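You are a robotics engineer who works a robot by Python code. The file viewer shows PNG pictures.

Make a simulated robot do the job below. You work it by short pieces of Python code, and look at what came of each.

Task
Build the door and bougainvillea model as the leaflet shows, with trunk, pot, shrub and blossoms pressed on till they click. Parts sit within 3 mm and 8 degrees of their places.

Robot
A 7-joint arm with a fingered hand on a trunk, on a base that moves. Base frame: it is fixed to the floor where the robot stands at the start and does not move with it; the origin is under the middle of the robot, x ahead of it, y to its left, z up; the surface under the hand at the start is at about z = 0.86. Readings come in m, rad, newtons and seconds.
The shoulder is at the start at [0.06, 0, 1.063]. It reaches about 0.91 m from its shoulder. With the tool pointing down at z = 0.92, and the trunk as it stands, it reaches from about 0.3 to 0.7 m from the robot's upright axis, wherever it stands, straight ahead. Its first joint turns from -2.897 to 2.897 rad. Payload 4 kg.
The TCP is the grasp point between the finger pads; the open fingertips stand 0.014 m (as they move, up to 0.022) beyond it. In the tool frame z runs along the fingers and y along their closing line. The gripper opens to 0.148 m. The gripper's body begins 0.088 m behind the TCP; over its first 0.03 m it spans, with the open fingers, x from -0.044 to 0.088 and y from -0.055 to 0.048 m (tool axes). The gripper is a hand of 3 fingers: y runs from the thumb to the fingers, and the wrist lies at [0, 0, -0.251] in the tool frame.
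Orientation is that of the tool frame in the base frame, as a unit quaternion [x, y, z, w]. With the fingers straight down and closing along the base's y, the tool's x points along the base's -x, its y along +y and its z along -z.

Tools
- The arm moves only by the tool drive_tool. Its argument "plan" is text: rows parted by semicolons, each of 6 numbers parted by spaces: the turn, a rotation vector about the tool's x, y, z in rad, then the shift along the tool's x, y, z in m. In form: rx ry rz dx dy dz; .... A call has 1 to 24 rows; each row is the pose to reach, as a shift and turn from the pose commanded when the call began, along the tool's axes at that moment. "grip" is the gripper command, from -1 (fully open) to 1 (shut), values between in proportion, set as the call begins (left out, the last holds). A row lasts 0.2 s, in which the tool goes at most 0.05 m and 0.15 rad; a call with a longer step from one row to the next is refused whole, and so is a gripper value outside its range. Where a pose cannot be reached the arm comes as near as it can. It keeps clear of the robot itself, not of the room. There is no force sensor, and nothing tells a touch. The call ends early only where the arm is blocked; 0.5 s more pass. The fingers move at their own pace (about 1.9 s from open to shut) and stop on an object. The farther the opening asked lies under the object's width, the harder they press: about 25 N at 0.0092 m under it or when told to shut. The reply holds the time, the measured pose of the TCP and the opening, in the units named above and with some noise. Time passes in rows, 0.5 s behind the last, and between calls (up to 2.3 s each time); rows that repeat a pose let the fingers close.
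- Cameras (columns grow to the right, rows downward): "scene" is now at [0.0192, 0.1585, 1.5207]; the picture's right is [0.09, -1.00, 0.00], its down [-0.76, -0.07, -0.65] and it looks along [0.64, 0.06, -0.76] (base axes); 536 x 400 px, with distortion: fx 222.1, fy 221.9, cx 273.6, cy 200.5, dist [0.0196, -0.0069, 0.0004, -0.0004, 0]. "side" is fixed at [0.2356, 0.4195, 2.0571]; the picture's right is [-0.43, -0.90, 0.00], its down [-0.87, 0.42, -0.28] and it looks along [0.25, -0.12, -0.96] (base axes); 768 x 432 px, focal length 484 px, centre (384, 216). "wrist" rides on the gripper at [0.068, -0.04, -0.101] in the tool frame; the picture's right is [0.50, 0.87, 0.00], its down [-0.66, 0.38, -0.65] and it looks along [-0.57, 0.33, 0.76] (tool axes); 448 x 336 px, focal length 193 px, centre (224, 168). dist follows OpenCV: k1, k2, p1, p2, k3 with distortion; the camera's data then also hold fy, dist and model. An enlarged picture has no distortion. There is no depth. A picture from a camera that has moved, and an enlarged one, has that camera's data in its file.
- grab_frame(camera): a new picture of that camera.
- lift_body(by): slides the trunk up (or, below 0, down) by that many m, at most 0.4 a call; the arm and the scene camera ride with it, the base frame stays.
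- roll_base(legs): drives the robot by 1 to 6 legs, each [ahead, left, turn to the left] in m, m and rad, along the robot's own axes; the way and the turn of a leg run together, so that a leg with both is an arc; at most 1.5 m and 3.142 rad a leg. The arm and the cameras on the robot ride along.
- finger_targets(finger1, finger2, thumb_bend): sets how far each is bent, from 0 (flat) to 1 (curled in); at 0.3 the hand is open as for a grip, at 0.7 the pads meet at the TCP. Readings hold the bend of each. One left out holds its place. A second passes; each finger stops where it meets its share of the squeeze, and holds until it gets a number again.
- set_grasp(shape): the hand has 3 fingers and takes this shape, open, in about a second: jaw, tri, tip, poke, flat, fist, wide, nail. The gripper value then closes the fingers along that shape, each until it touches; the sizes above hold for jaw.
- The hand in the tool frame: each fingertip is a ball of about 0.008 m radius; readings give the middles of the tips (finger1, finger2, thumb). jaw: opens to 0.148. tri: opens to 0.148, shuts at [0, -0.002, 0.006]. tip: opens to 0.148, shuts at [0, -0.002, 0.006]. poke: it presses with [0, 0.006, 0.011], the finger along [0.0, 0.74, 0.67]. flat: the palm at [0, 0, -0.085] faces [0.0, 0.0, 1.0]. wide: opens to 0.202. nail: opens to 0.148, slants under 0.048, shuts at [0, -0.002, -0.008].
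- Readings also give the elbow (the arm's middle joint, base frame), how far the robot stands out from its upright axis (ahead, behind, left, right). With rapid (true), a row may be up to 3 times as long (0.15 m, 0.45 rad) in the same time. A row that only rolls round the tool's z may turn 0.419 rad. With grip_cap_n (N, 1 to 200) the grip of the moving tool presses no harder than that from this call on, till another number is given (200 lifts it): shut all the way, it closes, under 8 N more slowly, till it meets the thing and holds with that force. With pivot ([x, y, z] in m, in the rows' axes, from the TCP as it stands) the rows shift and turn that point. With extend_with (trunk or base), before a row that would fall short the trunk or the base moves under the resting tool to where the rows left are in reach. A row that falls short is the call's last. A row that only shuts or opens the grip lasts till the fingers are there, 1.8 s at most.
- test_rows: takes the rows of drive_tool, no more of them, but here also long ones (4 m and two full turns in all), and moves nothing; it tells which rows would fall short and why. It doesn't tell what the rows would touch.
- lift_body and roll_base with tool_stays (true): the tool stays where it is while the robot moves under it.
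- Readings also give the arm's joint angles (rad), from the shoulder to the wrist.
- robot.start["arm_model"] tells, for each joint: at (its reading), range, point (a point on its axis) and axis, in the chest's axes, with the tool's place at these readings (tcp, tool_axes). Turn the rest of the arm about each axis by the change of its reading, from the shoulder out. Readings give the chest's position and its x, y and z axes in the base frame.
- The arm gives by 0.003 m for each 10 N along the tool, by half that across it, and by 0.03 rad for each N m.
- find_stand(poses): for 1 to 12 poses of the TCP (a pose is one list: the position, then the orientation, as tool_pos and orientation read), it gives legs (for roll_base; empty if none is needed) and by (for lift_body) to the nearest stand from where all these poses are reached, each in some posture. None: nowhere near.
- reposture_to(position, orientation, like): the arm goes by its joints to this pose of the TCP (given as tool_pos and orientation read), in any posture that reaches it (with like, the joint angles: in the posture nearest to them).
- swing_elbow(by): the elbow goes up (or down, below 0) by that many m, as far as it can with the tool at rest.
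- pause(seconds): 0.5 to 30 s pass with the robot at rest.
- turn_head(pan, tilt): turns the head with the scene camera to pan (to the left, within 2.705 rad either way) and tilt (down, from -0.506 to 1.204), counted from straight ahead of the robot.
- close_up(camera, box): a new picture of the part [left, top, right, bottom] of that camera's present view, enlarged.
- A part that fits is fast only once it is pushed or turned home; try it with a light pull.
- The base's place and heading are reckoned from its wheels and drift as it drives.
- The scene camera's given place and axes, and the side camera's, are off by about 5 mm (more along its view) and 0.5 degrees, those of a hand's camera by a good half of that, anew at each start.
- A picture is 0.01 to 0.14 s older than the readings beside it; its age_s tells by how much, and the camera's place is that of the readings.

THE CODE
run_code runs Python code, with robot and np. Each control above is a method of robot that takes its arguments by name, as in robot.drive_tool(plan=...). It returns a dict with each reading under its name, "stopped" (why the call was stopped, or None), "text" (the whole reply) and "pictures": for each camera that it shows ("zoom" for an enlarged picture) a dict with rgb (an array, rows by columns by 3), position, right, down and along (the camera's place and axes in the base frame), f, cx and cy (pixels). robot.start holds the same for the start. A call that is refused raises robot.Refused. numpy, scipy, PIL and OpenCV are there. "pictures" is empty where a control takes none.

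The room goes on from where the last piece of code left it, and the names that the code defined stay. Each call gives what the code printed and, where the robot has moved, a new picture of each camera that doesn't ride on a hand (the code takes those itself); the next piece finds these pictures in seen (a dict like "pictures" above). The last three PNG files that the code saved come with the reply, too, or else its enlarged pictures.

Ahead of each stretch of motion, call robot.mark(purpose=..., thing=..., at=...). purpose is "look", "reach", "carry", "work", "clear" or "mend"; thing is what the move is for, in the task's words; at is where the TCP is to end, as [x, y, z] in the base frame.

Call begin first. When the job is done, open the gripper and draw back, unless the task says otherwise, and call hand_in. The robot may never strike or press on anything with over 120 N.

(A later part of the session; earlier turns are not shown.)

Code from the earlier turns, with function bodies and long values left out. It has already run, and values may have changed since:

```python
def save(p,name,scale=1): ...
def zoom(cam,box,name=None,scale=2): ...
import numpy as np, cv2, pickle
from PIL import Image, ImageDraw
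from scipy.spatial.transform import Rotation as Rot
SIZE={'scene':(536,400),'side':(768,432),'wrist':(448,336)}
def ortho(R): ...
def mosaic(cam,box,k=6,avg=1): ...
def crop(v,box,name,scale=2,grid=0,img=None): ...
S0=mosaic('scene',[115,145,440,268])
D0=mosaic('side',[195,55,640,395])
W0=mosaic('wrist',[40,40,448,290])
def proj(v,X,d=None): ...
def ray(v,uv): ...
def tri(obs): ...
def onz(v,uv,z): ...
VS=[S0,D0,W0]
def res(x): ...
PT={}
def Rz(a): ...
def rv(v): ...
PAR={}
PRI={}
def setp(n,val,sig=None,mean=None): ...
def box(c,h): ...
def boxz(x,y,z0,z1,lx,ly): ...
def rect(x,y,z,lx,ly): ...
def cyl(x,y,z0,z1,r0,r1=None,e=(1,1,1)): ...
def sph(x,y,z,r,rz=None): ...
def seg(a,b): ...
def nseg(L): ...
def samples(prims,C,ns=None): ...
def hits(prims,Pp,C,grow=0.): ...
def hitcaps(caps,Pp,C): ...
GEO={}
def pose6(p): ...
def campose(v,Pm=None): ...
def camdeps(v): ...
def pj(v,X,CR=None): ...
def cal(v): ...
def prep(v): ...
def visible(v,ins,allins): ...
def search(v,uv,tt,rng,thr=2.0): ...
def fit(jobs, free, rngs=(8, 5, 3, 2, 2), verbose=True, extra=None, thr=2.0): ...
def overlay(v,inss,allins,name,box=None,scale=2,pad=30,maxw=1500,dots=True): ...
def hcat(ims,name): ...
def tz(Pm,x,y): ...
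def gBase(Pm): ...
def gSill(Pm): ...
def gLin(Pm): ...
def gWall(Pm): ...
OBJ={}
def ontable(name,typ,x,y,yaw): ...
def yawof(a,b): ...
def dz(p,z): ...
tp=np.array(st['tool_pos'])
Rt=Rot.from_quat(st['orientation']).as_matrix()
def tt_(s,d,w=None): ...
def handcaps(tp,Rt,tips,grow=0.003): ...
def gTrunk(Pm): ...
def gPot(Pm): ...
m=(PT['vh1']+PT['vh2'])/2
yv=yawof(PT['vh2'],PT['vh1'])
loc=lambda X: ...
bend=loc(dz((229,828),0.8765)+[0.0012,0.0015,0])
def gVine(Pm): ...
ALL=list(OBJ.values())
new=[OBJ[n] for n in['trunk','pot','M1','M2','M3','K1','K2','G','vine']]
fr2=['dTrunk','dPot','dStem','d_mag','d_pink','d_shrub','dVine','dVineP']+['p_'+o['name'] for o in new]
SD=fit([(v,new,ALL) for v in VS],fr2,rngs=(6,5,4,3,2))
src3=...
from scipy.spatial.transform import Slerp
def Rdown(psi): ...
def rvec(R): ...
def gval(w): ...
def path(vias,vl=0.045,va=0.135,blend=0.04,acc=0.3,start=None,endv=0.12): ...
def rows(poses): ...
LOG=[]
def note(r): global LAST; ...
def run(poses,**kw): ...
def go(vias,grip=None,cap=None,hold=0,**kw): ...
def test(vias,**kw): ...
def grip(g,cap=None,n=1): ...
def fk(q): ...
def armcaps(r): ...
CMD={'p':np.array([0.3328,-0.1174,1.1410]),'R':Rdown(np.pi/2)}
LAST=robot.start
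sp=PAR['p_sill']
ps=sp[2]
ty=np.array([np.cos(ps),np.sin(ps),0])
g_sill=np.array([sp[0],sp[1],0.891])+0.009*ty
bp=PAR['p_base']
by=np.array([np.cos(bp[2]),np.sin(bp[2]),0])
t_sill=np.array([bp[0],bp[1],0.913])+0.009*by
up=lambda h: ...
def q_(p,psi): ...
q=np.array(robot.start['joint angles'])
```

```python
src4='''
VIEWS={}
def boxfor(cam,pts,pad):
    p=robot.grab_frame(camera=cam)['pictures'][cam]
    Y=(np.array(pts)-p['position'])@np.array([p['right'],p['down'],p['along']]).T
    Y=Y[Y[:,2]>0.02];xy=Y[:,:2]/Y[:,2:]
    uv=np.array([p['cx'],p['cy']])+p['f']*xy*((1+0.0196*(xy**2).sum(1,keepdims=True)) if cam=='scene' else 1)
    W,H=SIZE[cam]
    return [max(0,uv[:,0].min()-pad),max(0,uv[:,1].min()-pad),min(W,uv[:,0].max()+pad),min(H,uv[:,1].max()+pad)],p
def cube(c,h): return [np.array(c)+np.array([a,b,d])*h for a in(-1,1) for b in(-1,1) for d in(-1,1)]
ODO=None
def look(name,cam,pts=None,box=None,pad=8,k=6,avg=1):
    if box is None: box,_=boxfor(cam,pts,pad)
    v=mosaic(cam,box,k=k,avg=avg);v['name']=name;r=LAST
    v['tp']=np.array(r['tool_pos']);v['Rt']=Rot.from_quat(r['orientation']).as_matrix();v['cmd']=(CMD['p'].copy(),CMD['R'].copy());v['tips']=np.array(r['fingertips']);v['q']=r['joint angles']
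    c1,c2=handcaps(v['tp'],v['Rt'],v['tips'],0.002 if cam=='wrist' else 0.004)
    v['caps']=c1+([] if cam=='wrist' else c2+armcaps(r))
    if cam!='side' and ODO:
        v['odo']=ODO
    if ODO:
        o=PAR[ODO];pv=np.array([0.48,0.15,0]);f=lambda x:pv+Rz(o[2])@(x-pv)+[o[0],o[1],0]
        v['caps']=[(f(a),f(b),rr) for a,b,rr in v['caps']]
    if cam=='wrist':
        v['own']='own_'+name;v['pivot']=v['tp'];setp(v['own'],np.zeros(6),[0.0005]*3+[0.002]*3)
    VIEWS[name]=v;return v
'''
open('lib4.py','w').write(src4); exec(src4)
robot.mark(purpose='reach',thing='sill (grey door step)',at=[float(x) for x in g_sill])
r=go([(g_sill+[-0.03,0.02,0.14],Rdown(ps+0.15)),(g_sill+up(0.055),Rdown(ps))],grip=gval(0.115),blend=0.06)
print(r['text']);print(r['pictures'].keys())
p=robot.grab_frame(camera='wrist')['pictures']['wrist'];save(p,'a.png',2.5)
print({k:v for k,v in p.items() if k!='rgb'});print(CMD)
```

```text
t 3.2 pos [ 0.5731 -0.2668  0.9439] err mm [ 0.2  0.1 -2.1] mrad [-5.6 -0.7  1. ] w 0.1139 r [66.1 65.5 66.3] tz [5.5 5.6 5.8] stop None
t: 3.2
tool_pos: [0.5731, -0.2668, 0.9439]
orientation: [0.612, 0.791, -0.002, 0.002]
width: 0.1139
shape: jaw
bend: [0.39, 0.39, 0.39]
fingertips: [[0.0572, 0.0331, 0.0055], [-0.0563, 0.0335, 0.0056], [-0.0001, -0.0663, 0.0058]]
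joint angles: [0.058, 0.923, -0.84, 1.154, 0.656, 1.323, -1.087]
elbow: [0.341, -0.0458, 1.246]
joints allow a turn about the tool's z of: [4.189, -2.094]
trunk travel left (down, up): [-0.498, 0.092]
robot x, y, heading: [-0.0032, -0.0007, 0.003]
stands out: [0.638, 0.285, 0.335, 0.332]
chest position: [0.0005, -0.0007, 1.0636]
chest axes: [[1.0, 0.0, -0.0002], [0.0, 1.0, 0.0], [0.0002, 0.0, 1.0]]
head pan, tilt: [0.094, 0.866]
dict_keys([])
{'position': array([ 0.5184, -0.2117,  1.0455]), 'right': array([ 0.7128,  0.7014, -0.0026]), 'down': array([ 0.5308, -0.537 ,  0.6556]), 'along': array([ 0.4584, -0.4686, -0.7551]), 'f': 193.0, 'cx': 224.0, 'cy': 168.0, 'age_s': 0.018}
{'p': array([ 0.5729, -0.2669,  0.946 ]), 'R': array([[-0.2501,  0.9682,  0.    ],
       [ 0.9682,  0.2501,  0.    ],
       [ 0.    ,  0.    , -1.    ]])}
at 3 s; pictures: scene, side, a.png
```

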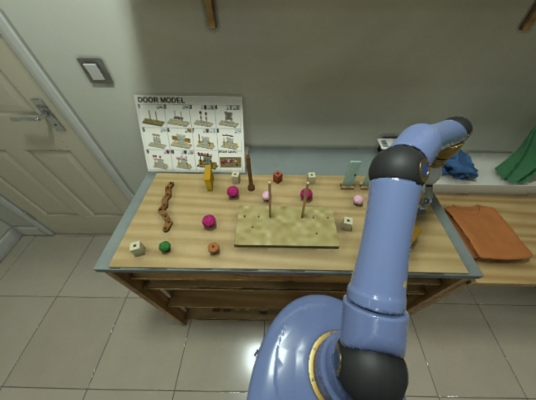

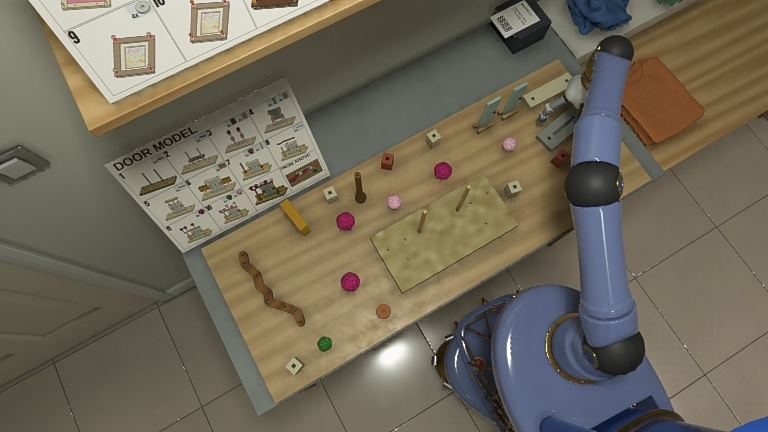

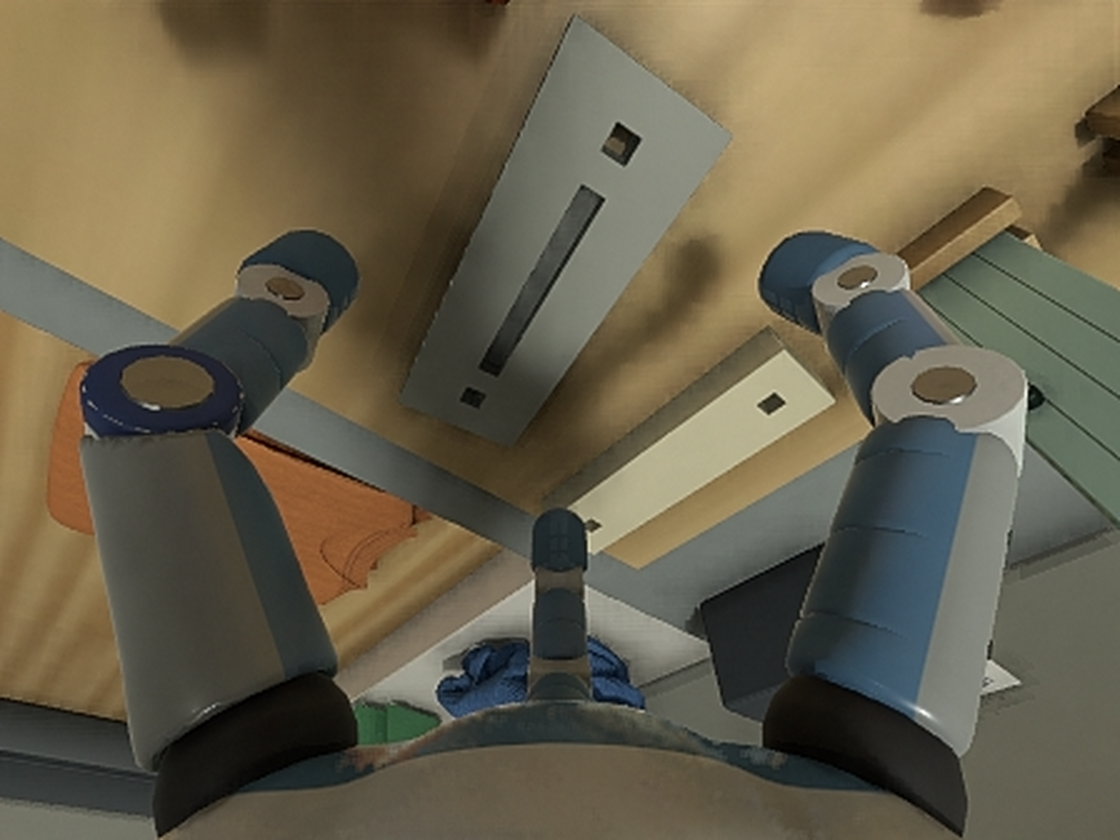

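```python
W1=look('W1','wrist',box=[120,0,448,240],k=4)
D1=look('D1','side',box=[500,60,628,160])
W0['own']='own_W0';W0['pivot']=tp;setp('own_W0',np.zeros(6),[0.0005]*3+[0.002]*3)
inss=[OBJ[n] for n in['sill','lintel','d2']]
im=overlay(W1,inss,ALL,'a.png',box=[0,0,1300,950])
overlay(D1,inss,ALL,'b.png',box=[0,0,760,600])
# camera pose versus reading
for v,(a,b) in((W0,(tp,Rt)),(W1,(W1['tp'],W1['Rt']))): print(b.T@(v['C']-a),rvec(b.T@v['R']))
p_,R_,_=fk(LAST['joint angles']);print(p_+LAST['chest position'],rvec(R_@CMD['R'].T))
```

```text
[ 0.0688 -0.0398 -0.1008] [-0.6458 -0.3723  1.002 ]
[ 0.0665 -0.0392 -0.1019] [-0.6437 -0.3707  1.0015]
[ 0.5732 -0.2682  0.9464] [-0.0038 -0.0002 -0.0011]
at 3 s; pictures: a.png, b.png
```

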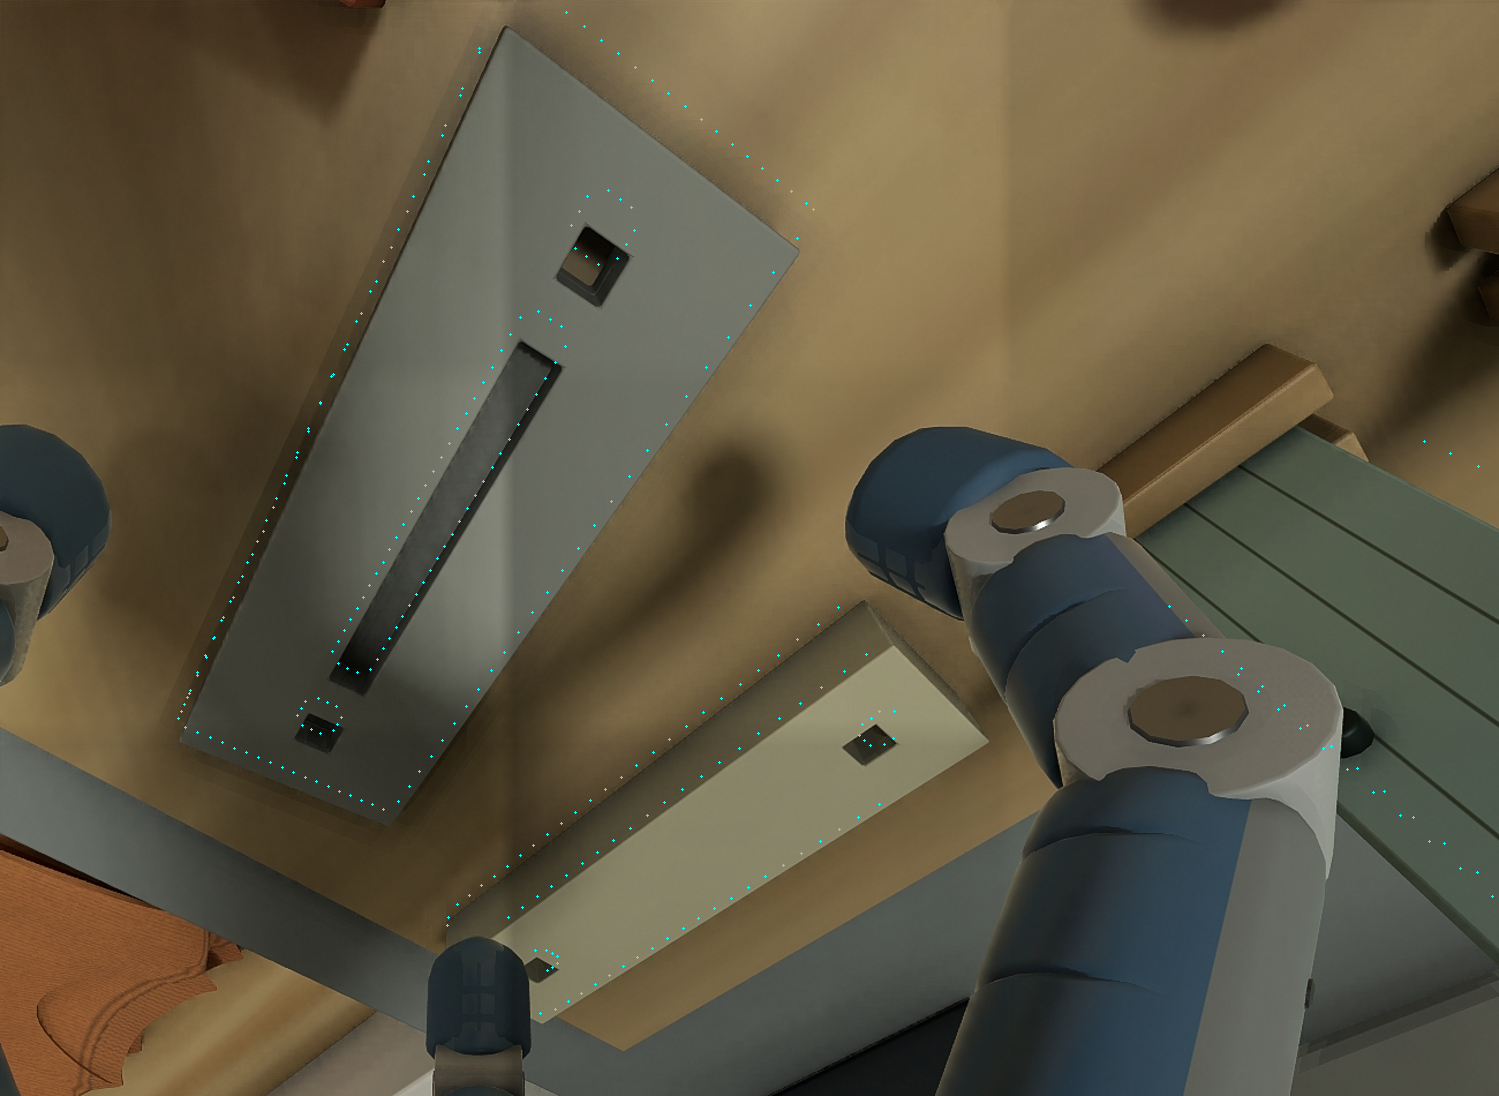

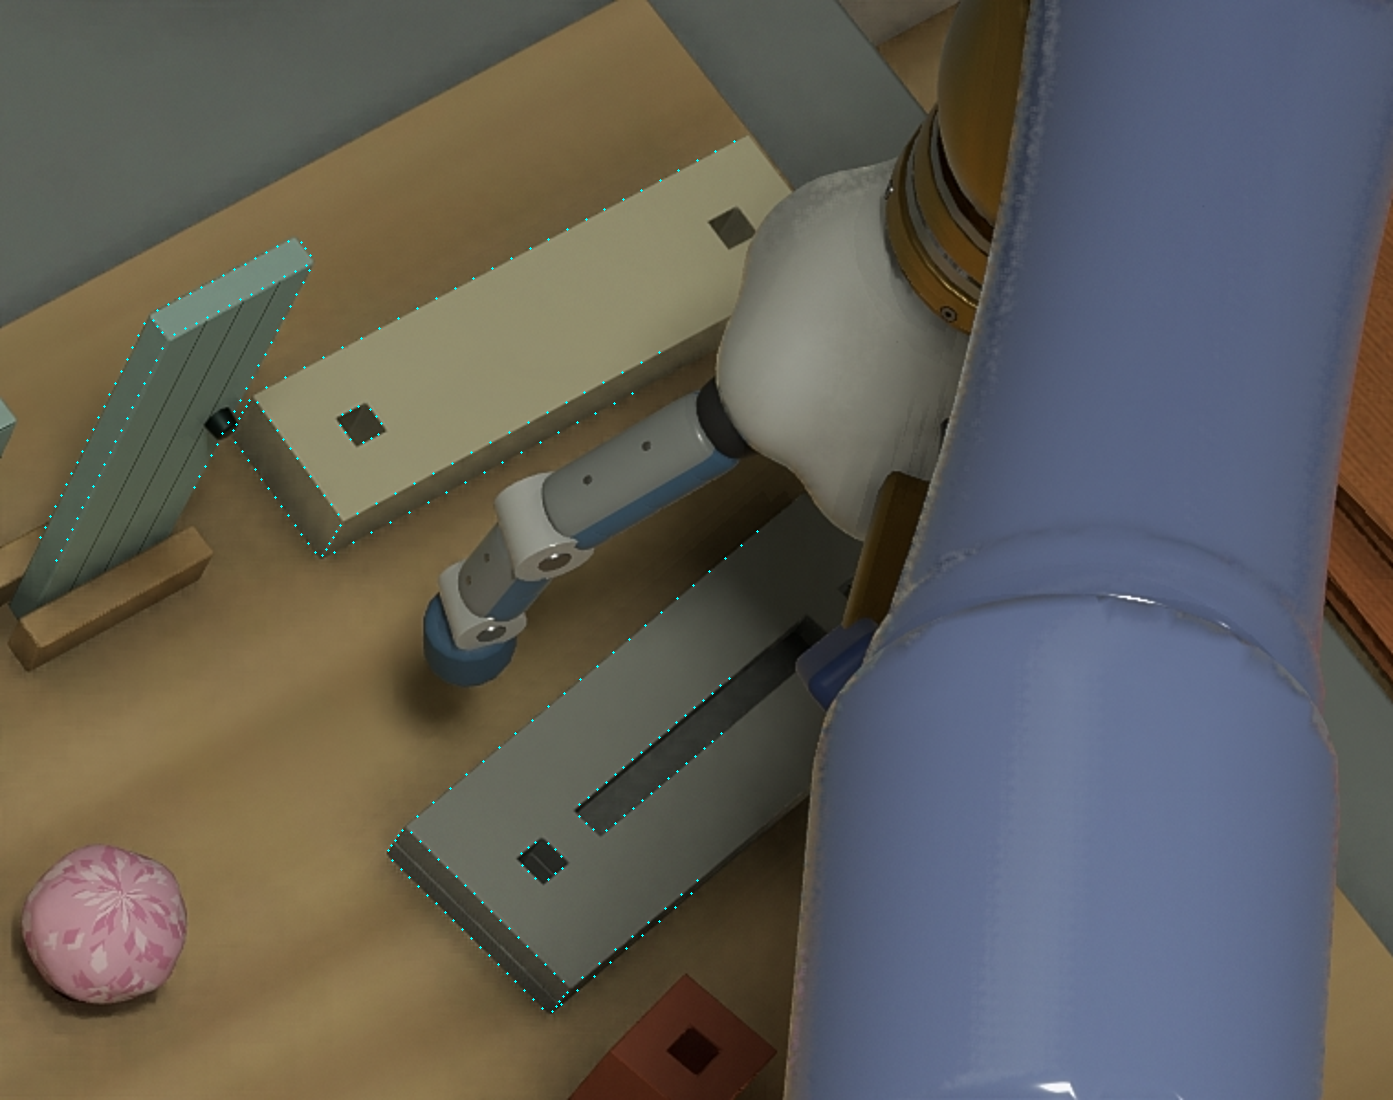

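```python
PRI['own_W1'][1][:]=[0.006]*3+[0.003]*3
SD=fit([(W1,inss[:2],ALL)],['own_W1'],rngs=(45,30,20,12,8,5,3));print(PAR['own_W1'])
PRI['own_W1'][1][:]=[0.0005]*3+[0.002]*3
def gfree():
    return ['cam_scene','cam_side','cam_wrist','table','dBase','dPeg','dBlock','dSill','dLin','dDoor','dWall','dTrunk','dPot','dVine','dVineP']+['p_'+n for n in OBJ if OBJ[n]['type'] not in('mag','pink','shrub')]
BOXY=[o for o in ALL if o['type'] not in('mag','pink','shrub')]
ALL0=list(ALL);JOBS=[(v,BOXY,ALL0) for v in VS]+[(W1,inss,ALL0)]
fr=gfree()+['own_W0','own_W1']
SD=fit(JOBS,fr,rngs=(3,3,2,2),verbose=False)
for k in fr: print(k,PAR[k]*1000,SD[k]*1000)
SD=fit([(W1,inss,ALL)],['own_W1'],rngs=(2,))
overlay(W1,inss,ALL,'a.png',box=[0,0,1300,950]);
```

```text
W1/sill 221/229 med0.21; W1/lintel 82/82 med0.12
[-0.0032  0.0048  0.0007 -0.0011 -0.0012 -0.0018]
cam_scene [ 2.257   1.0868 -7.9044 -5.2864  2.952   1.5179] [1.5149 1.7946 2.4398 0.4087 1.6239 1.9013]
cam_side [-2.1163 -3.7052  0.5104  1.5183  1.7564  1.254 ] [1.8923 1.7404 3.316  0.4021 0.7368 2.39  ]
cam_wrist [-1.2943 -2.8537 -3.6369  4.8931  2.021   0.0964] [0.7442 1.6474 2.0335 1.4352 2.012  2.1623]
table [866.0364   0.       0.    ] [2.7041 6.     6.    ]
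dBase [ 21.6139 110.1619  48.713  340.0101   7.4011 174.6477 112.0956] [0.1356 0.2814 0.1566 0.8523 0.0417 0.4577 0.2849]
dPeg [  96.1691  146.2359  -44.0312  115.3115  -64.9418 -100.0335    2.905    11.2204] [0.25   0.3715 0.1981 0.3198 0.1983 0.2799 0.0338 0.1669]
dBlock [27.7425 42.4161  9.0742] [0.075  0.1259 0.0798]
dSill [ 55.6414 149.7206  15.4548   9.1133  81.4935   9.0618  -0.0599] [0.1539 0.3892 0.1203 0.0616 0.2659 0.0868 0.0394]
dLin [ 39.8282 149.9031  19.4303   9.0558] [0.1313 0.4038 0.1153 0.1328]
dDoor [  7.0591  39.8211 136.2714] [0.0905 0.1258 0.352 ]
dWall [20.0368 85.8877 63.9237 23.19    5.5068 85.9619] [0.0793 0.2944 0.2408 0.0801 0.1924 0.2772]
dTrunk [ 14.8736  12.9792   7.4051   7.3629 165.3725   2.9451   7.2345] [0.0794 0.2122 0.1144 0.0697 0.4418 0.0915 0.2351]
dPot [12.2813 13.     17.7348 21.3601 30.4933  3.0543  9.3974] [0.2529 4.     0.0974 0.5083 0.5477 0.0879 0.689 ]
dVine [ 9.8455  8.6152 21.3055  2.9378  7.8955] [0.2105 0.1501 0.0943 0.0418 0.225 ]
dVineP [ -7.9782 -78.1839 -10.0333 -16.1262 -10.0147  35.993  -26.0273  90.0445 -38.0868 142.1694 -44.2108 114.8584  -2.0613  10.1906] [0.1923 0.2719 0.1511 0.1829 0.1598 0.1978 0.2024 0.2875 0.2535 0.394  0.2591 0.3625 0.2132 0.6563]
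p_base [474.5502 153.0206  73.2622] [1.3208 1.3353 2.5012]
p_sill [ 563.7604 -273.411   252.4324] [0.7711 0.782  2.5395]
p_lintel [ 672.7288 -293.8659   64.1119] [0.9718 0.9839 2.6207]
p_B1 [ 465.9485  -56.883  -155.4412] [0.8957 0.9047 4.5066]
p_R1 [ 485.8132 -211.1242  324.2337] [0.7    0.7083 4.0333]
p_B2 [678.9686  61.7845 117.2726] [1.3354 1.3895 5.0614]
p_R2 [ 673.8534  198.4332 -664.9094] [1.579  1.6388 4.6169]
p_B3 [653.9039 368.6748 -23.8048] [1.9128 1.9731 5.0398]
p_B4 [310.2228 611.2551 415.8909] [2.3896 2.3615 5.5571]
p_d1 [662.7292 -84.1519  67.6095] [1.0932 1.1352 4.47  ]
p_d2 [ 668.4948 -163.9424   65.4018] [1.0206 1.0518 4.6718]
p_w1 [  633.3626   472.0394 -1344.0464] [2.1271 2.1827 2.7348]
p_w2 [ 412.0645 -238.4091  840.633 ] [0.6199 0.6157 2.6406]
p_trunk [620.7757 300.8499   0.    ] [1.7369 1.7893 0.0001]
p_pot [332.8904 374.4491   0.    ] [1.8219 1.7959 0.0001]
p_vine [  531.8584   623.6027 -4550.7538] [2.4296 2.4625 2.8579]
own_W0 [ 0.0654 -0.0621  0.0457 -0.2557  1.142   0.8484] [0.491  0.4925 0.427  1.4313 1.4212 1.3904]
own_W1 [-0.0798  0.1304 -0.0778 -0.0045 -0.1925 -0.4684] [0.491  0.4931 0.4317 1.455  1.4888 1.4004]
W1/sill 223/229 med0.18; W1/lintel 88/88 med0.08; W1/d2 12/25 med0.11
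at 3 s; pictures: a.png
```

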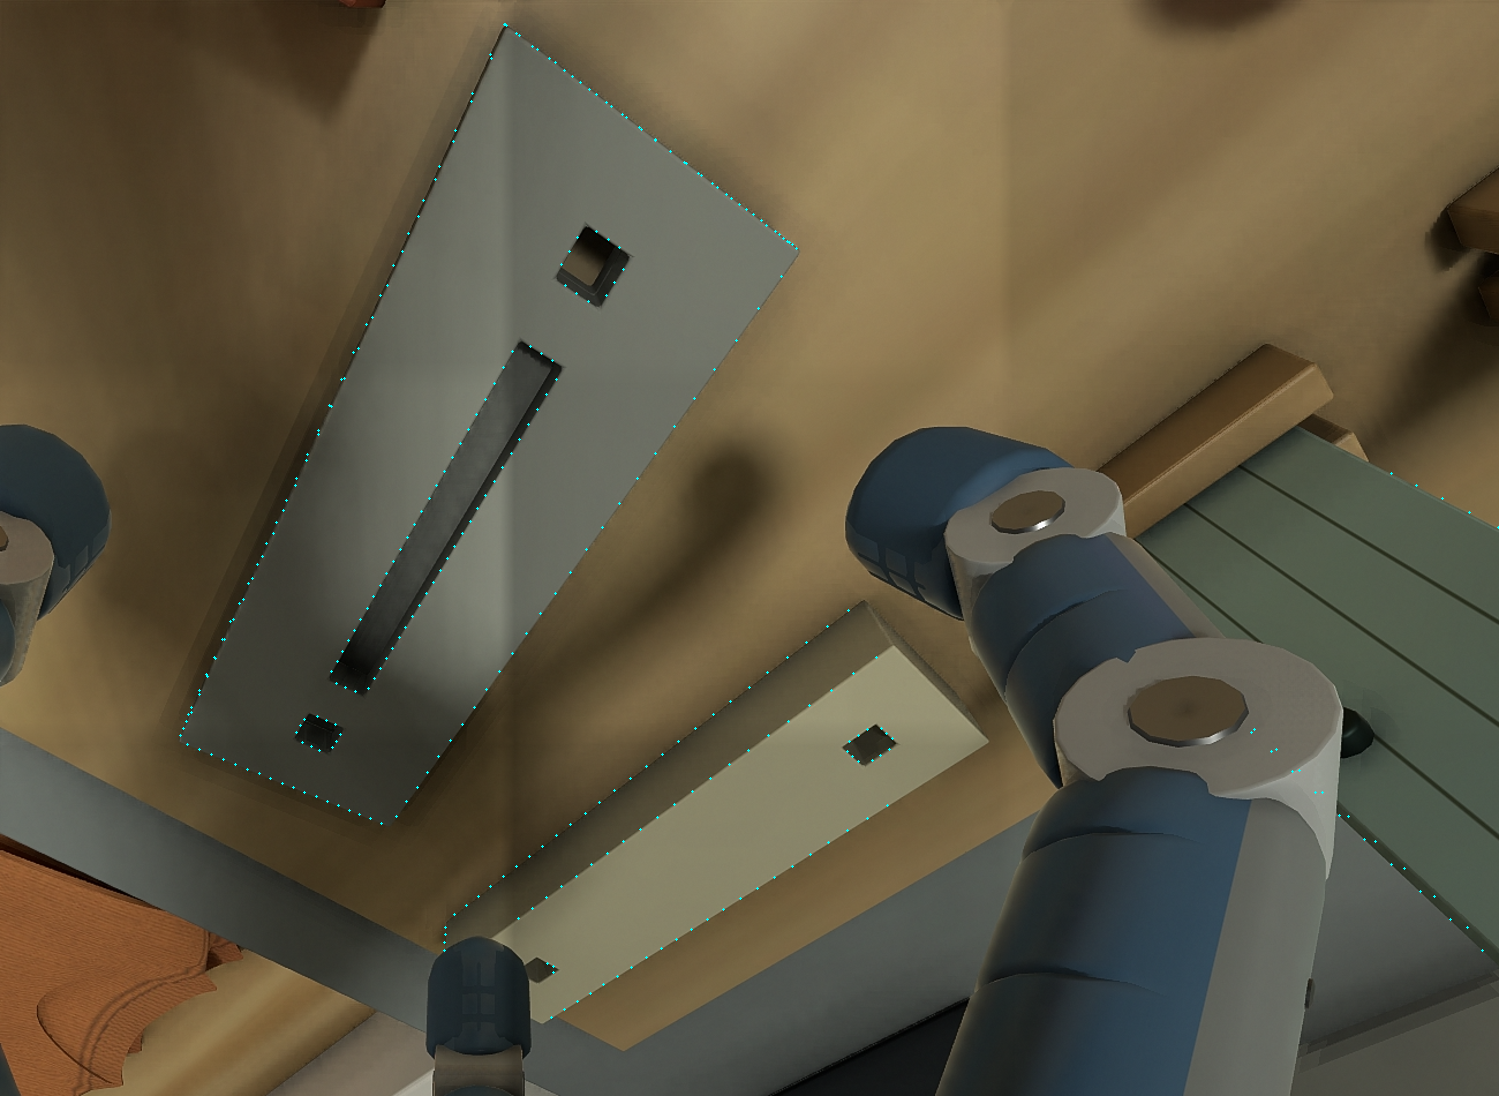

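```python
# nominal mount: mean so far
MT=np.array([0.0682,-0.0394,-0.101]);MR=rv([-0.6448,-0.3715,1.0018])
def toolof(v):
    R=v['R']@MR.T;return v['C']-R@MT,R
for v in(W0,W1): a,b=toolof(v);print(a,rvec(b@Rdown(np.pi/2 if v is W0 else ps).T))
def camtool(v):
    d=PAR['cam_wrist'];return dict(v,C=MT+MR@d[:3],R=MR@rv(d[3:]))
W1b=look('W1b','wrist',box=[20,80,430,300],k=4)
def drawtips(v,tips,name,sc=1):
    vt=camtool(v);im=Image.fromarray(v['rgb']).copy();d=ImageDraw.Draw(im)
    for t in tips:
        Pp=samples([sph(*t,0.008)],vt['C'])[0]
        for x,y in proj(vt,Pp): d.ellipse([x-1,y-1,x+1,y+1],fill=(255,255,0))
    im=im.resize((int(im.width*sc),int(im.height*sc)));im.save(name)
sym=lambda r,z:[(r*np.cos(a),r*np.sin(a),z) for a in np.radians([30,150,-90])]
drawtips(W1b,sym(0.066,0.0056),'a.png');drawtips(W0,sym(0.082,0.0053),'b.png',0.7)
```

```text
[ 0.3317 -0.1177  1.1402] [ 0.0006 -0.0031 -0.0003]
[ 0.5737 -0.2683  0.9448] [-0.0047  0.0002  0.0015]
at 3 s; pictures: a.png, b.png
```

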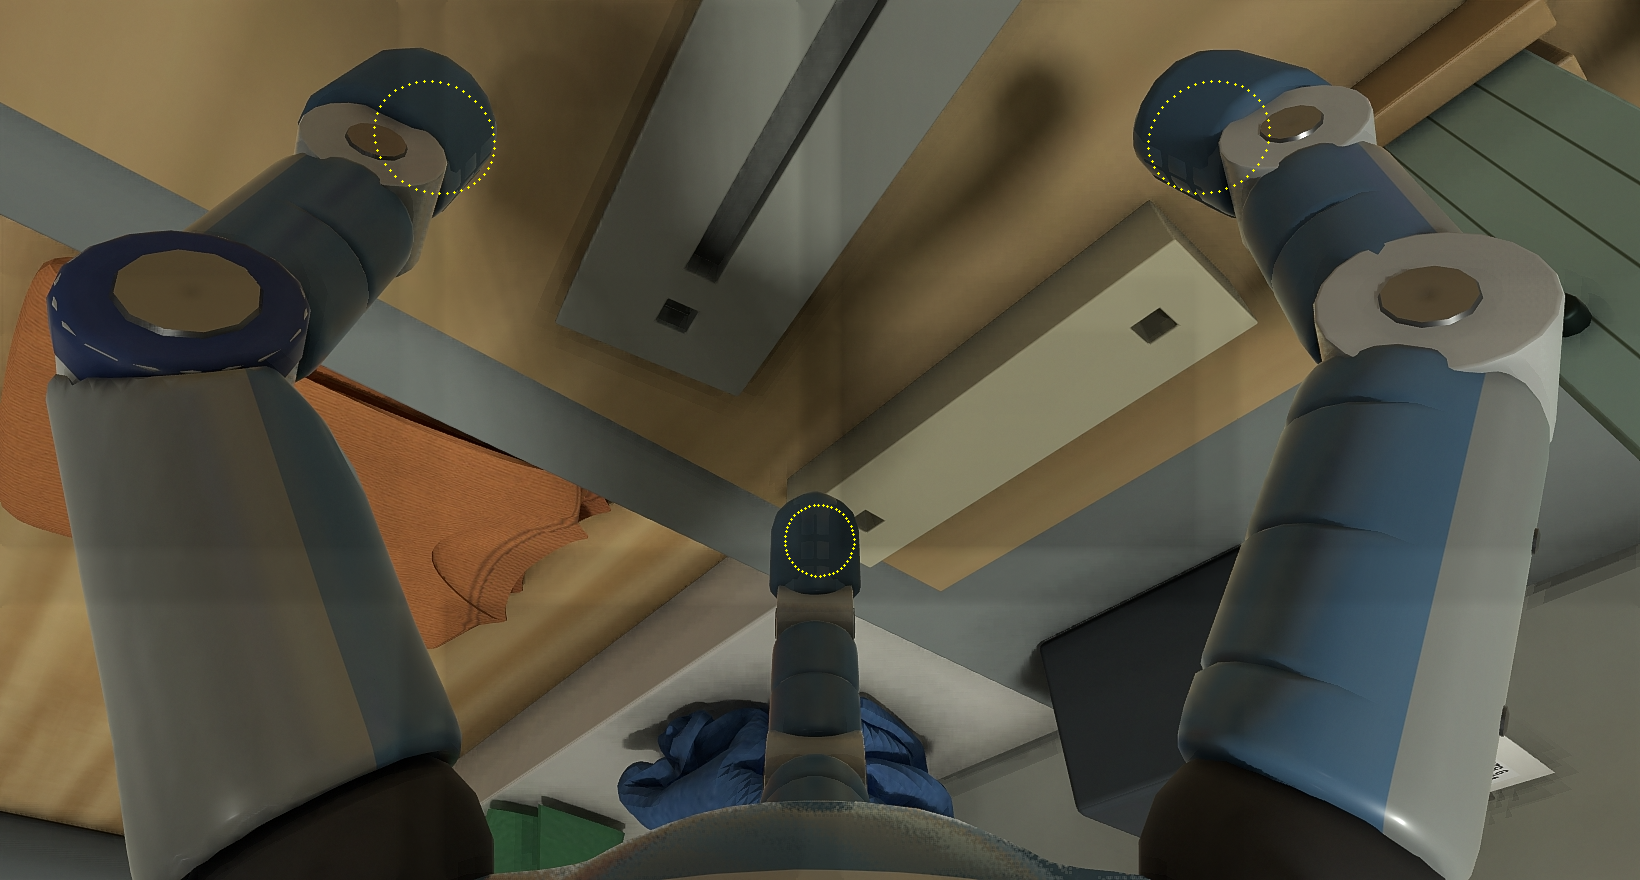

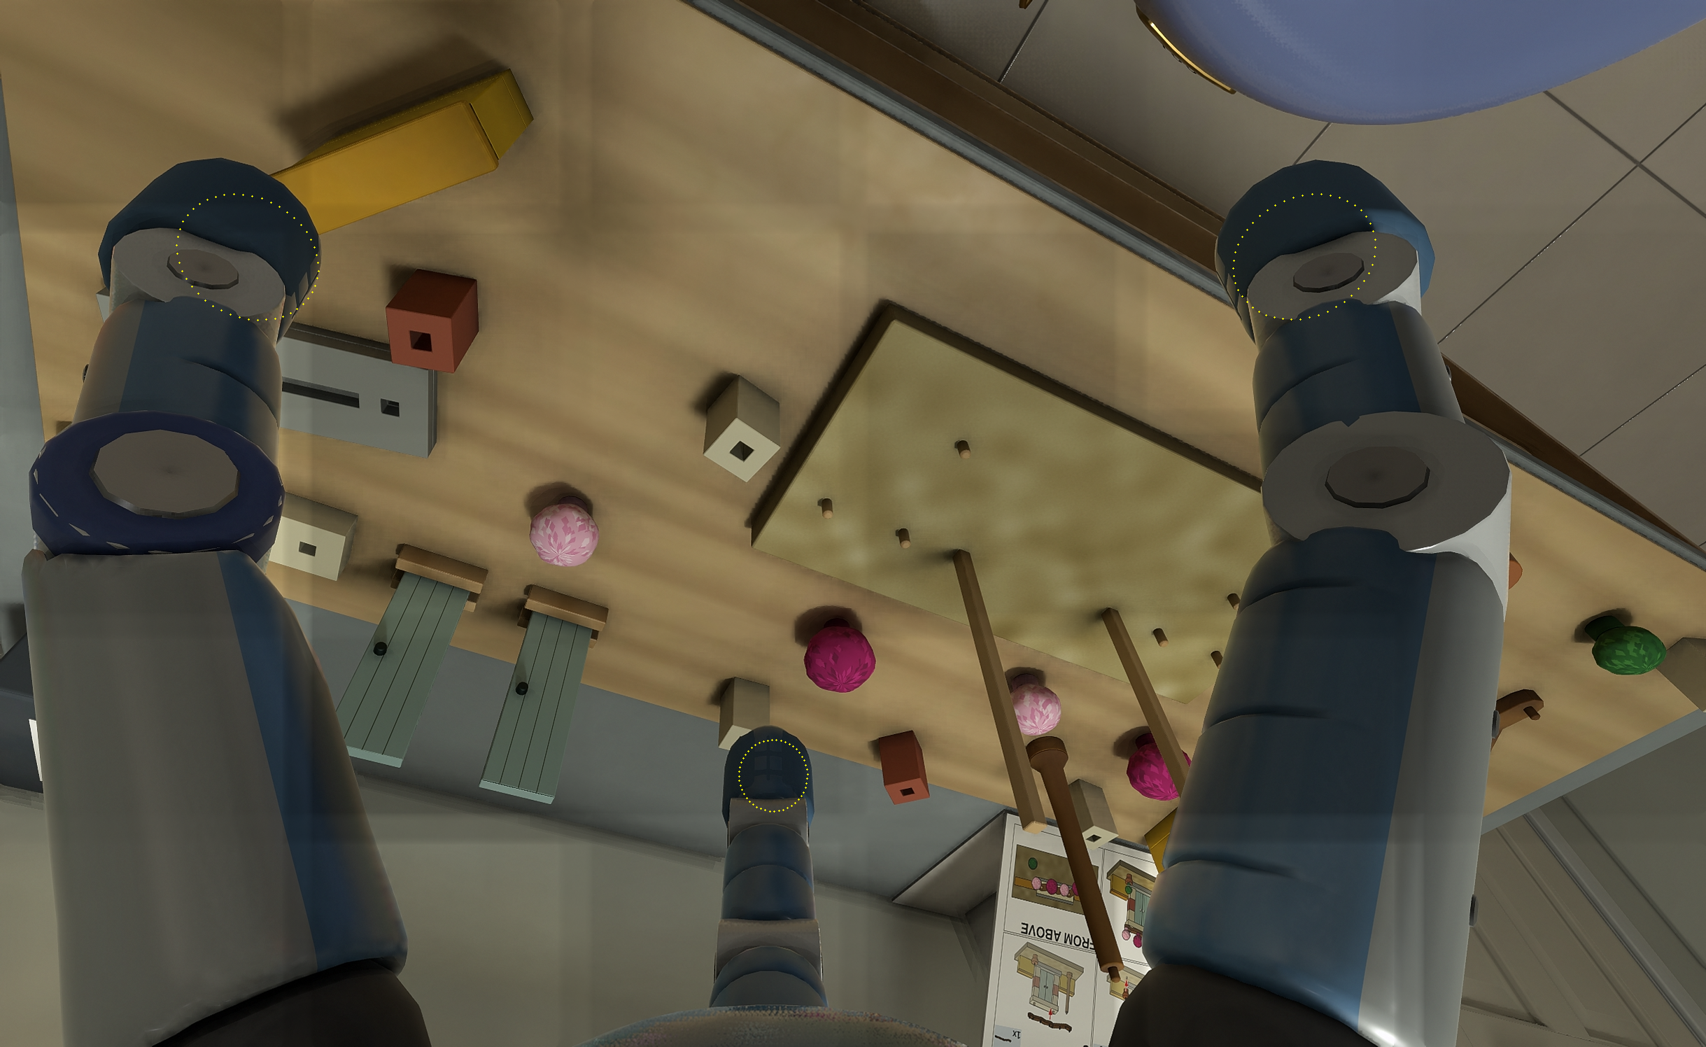

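```python
sp=PAR['p_sill'];ps=sp[2];ty=np.array([np.cos(ps),np.sin(ps),0])
g_sill=np.array([sp[0],sp[1],0.886])+0.011*ty+[-0.0005,0.001,0]
robot.mark(purpose='reach',thing='sill (grey door step)',at=[float(x) for x in g_sill])
r=go([(g_sill+up(0.025),Rdown(ps)),(g_sill,Rdown(ps))],vl=0.025,blend=0.015)
r=grip(1,cap=12)
print(r['text'])
W2=look('W2','wrist',box=[40,0,420,260],k=4);save(W2,'a.png');print(toolof(W2)[0])
```

```text
t 4.8 pos [ 0.573  -0.2686  0.8852] err mm [-0.9  1.1 -0.8] mrad [-4.  -1.9  1.4] w 0.1139 r [66.1 65.5 66.3] tz [5.5 5.6 5.8] stop None
t 7.3 pos [ 0.5732 -0.2685  0.8854] err mm [-0.7  1.2 -0.6] mrad [-5.6 -0.7  1.4] w 0.067 r [36.2 34.3 45.7] tz [4.4 4.5 6.5] stop None
t: 7.3
tool_pos: [0.5732, -0.2685, 0.8854]
orientation: [0.612, 0.791, -0.002, 0.002]
width: 0.067
shape: jaw
bend: [0.55, 0.56, 0.5]
fingertips: [[0.0294, 0.0212, 0.0044], [-0.0278, 0.0201, 0.0045], [-0.0001, -0.0457, 0.0065]]
joint angles: [0.059, 1.0, -0.815, 1.213, 0.71, 1.208, -1.127]
elbow: [0.3551, -0.0455, 1.2223]
joints allow a turn about the tool's z of: [4.363, -2.618]
trunk travel left (down, up): [-0.498, 0.092]
robot x, y, heading: [-0.0032, -0.0007, 0.003]
stands out: [0.633, 0.285, 0.335, 0.326]
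chest position: [0.0005, -0.0007, 1.0636]
chest axes: [[1.0, 0.0, -0.0002], [0.0, 1.0, 0.0], [0.0002, 0.0, 1.0]]
head pan, tilt: [0.094, 0.866]
[ 0.5739 -0.2699  0.8843]
at 7 s; pictures: scene, side, a.png
```

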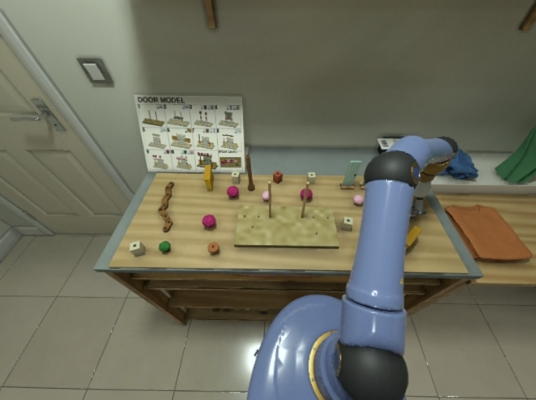

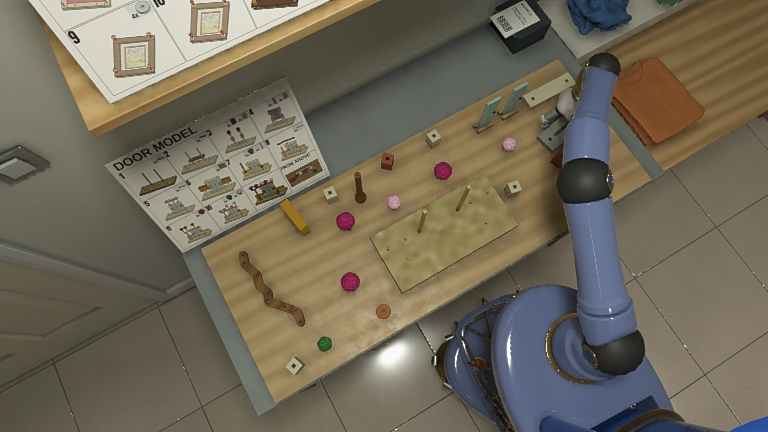

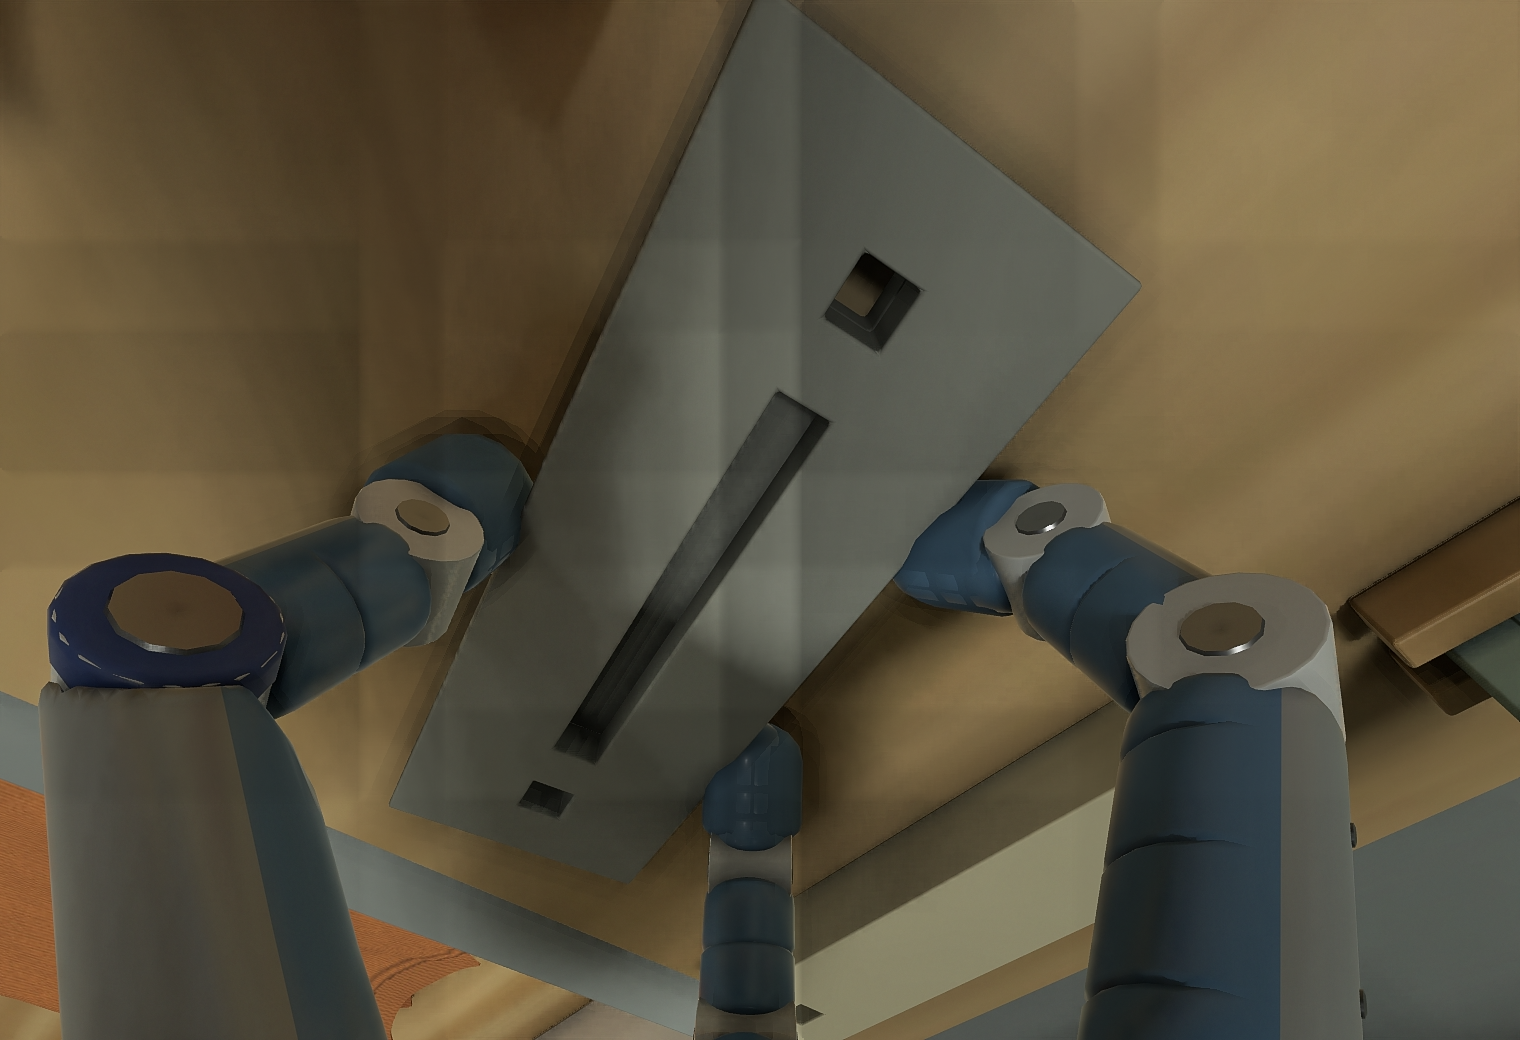

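```python
def free6(name,t,R,sig=(0.01,0.01,0.01,0.2,0.1,0.1),tag=''):
    k='h_'+name+tag;zz=R[:,2];ax=np.cross([0,0,1.],zz);ang=np.arcsin(np.clip(np.linalg.norm(ax),0,1));ax=ax/max(np.linalg.norm(ax),1e-12)*ang
    Y=rv(ax).T@R;setp(k,np.r_[t,np.arctan2(Y[1,0],Y[0,0]),ax[:2]],sig)
    return dict(name=name,type=OBJ[name]['type'],deps=[k],pose=lambda Pm,k=k:pose6(Pm[k]),nobottom=False,key=k)
def toolw(v):
    C,R=campose(dict(v));d=PAR['cam_wrist'];Rc=MR@rv(d[3:]);Rt=R@Rc.T;return C-Rt@(MT+MR@d[:3]),Rt
H=free6('sill',*OBJ['sill']['pose'](PAR))
REST=[o for o in ALL if o['name']!='sill']
SD=fit([(W2,[H],REST+[H])],[H['key']],rngs=(25,15,8,4,3))
print(PAR[H['key']]*1000,SD[H['key']]*1000,PAR['p_sill']*1000,PAR['table'])
a,b=toolw(W2);t,Q=H['pose'](PAR);print('in tool',b.T@(t-a))
overlay(W2,[H,OBJ['lintel']],REST+[H],'a.png',scale=1);
```

```text
W2/sill 154/156 med0.30
[ 560.4203 -273.4911  866.0365  245.3053    1.0185   -7.9038] [0.0455 0.0253 0.0684 0.542  1.2829 2.6858] [ 563.7604 -273.411   252.4324] [0.866 0.    0.   ]
in tool [ 0.     -0.0139  0.0183]
at 7 s; pictures: a.png
```

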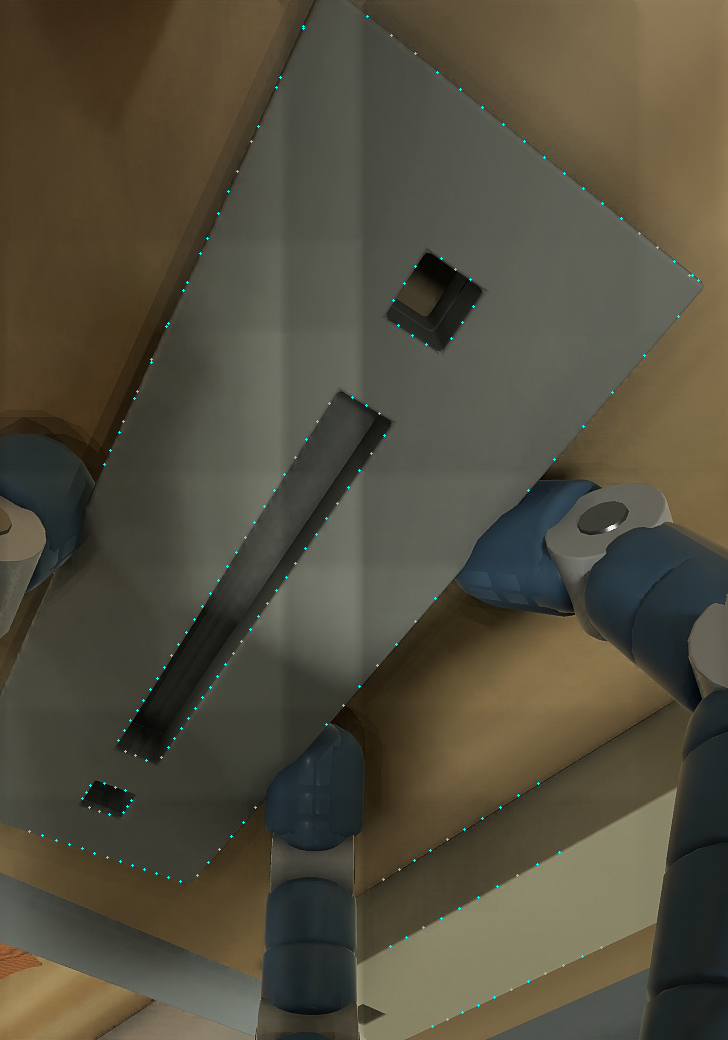

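```python
def hold_from(v,H):
    a,b=toolw(v);t,Q=H['pose'](PAR);return b.T@(t-a),b.T@Q
HOLD=hold_from(W2,H)
def tool_for(t,Q,hold=None):
    ht,hR=hold or HOLD;R=Q@hR.T;return t-R@ht,R
def basept(x,y,z):
    b=PAR['p_base'];return np.array([b[0],b[1],PAR['table'][0]+PAR['dBase'][0]])+Rz(b[2])@np.array([x,y,z])
def baseR(): return Rz(PAR['p_base'][2])
rodH=PAR['dBase'][5]
p1,R1=tool_for(basept(0,0,rodH+0.010),baseR());R1=Rdown(np.arctan2(R1[1,1],R1[0,1]));print(p1)
robot.mark(purpose='carry',thing='sill onto the two rods',at=[float(x) for x in p1-up(rodH+0.01)])
c=CMD['p'].copy()
r=go([(c+up(0.07),CMD['R']),([0.53,-0.12,1.105],Rdown(0.16)),(p1+[0.003,-0.03,0.018],R1),(p1,R1)],blend=0.06,acc=0.25)
print(r['text'])
p=robot.grab_frame(camera='wrist')['pictures']['wrist'];save(p,'a.png',2.5)
```

```text
[0.4886 0.1542 1.0905]
t 11.0 pos [0.4899 0.1552 1.0895] err mm [ 1.3  1.  -1. ] mrad [-0.1  2.8  2.8] w 0.0678 r [35.8 34.  48.5] tz [5.1 4.9 6.5] stop None
t: 11.0
tool_pos: [0.4899, 0.1552, 1.0895]
orientation: [0.677, 0.736, -0.001, -0.001]
width: 0.0678
shape: jaw
bend: [0.55, 0.56, 0.49]
fingertips: [[0.0296, 0.0202, 0.0051], [-0.0286, 0.0184, 0.0049], [-0.0002, -0.0485, 0.0065]]
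joint angles: [-1.112, 0.482, -1.096, 1.492, 0.429, 1.433, -0.08]
elbow: [0.1626, 0.1392, 1.3544]
joints allow a turn about the tool's z of: [3.491, -3.142]
trunk travel left (down, up): [-0.498, 0.092]
robot x, y, heading: [-0.0032, -0.0007, 0.003]
stands out: [0.539, 0.285, 0.335, 0.261]
chest position: [0.0004, -0.0004, 1.0635]
chest axes: [[1.0, 0.0, -0.0001], [0.0, 1.0, -0.0003], [0.0001, 0.0003, 1.0]]
head pan, tilt: [0.094, 0.866]
at 11 s; pictures: scene, side, a.png
```

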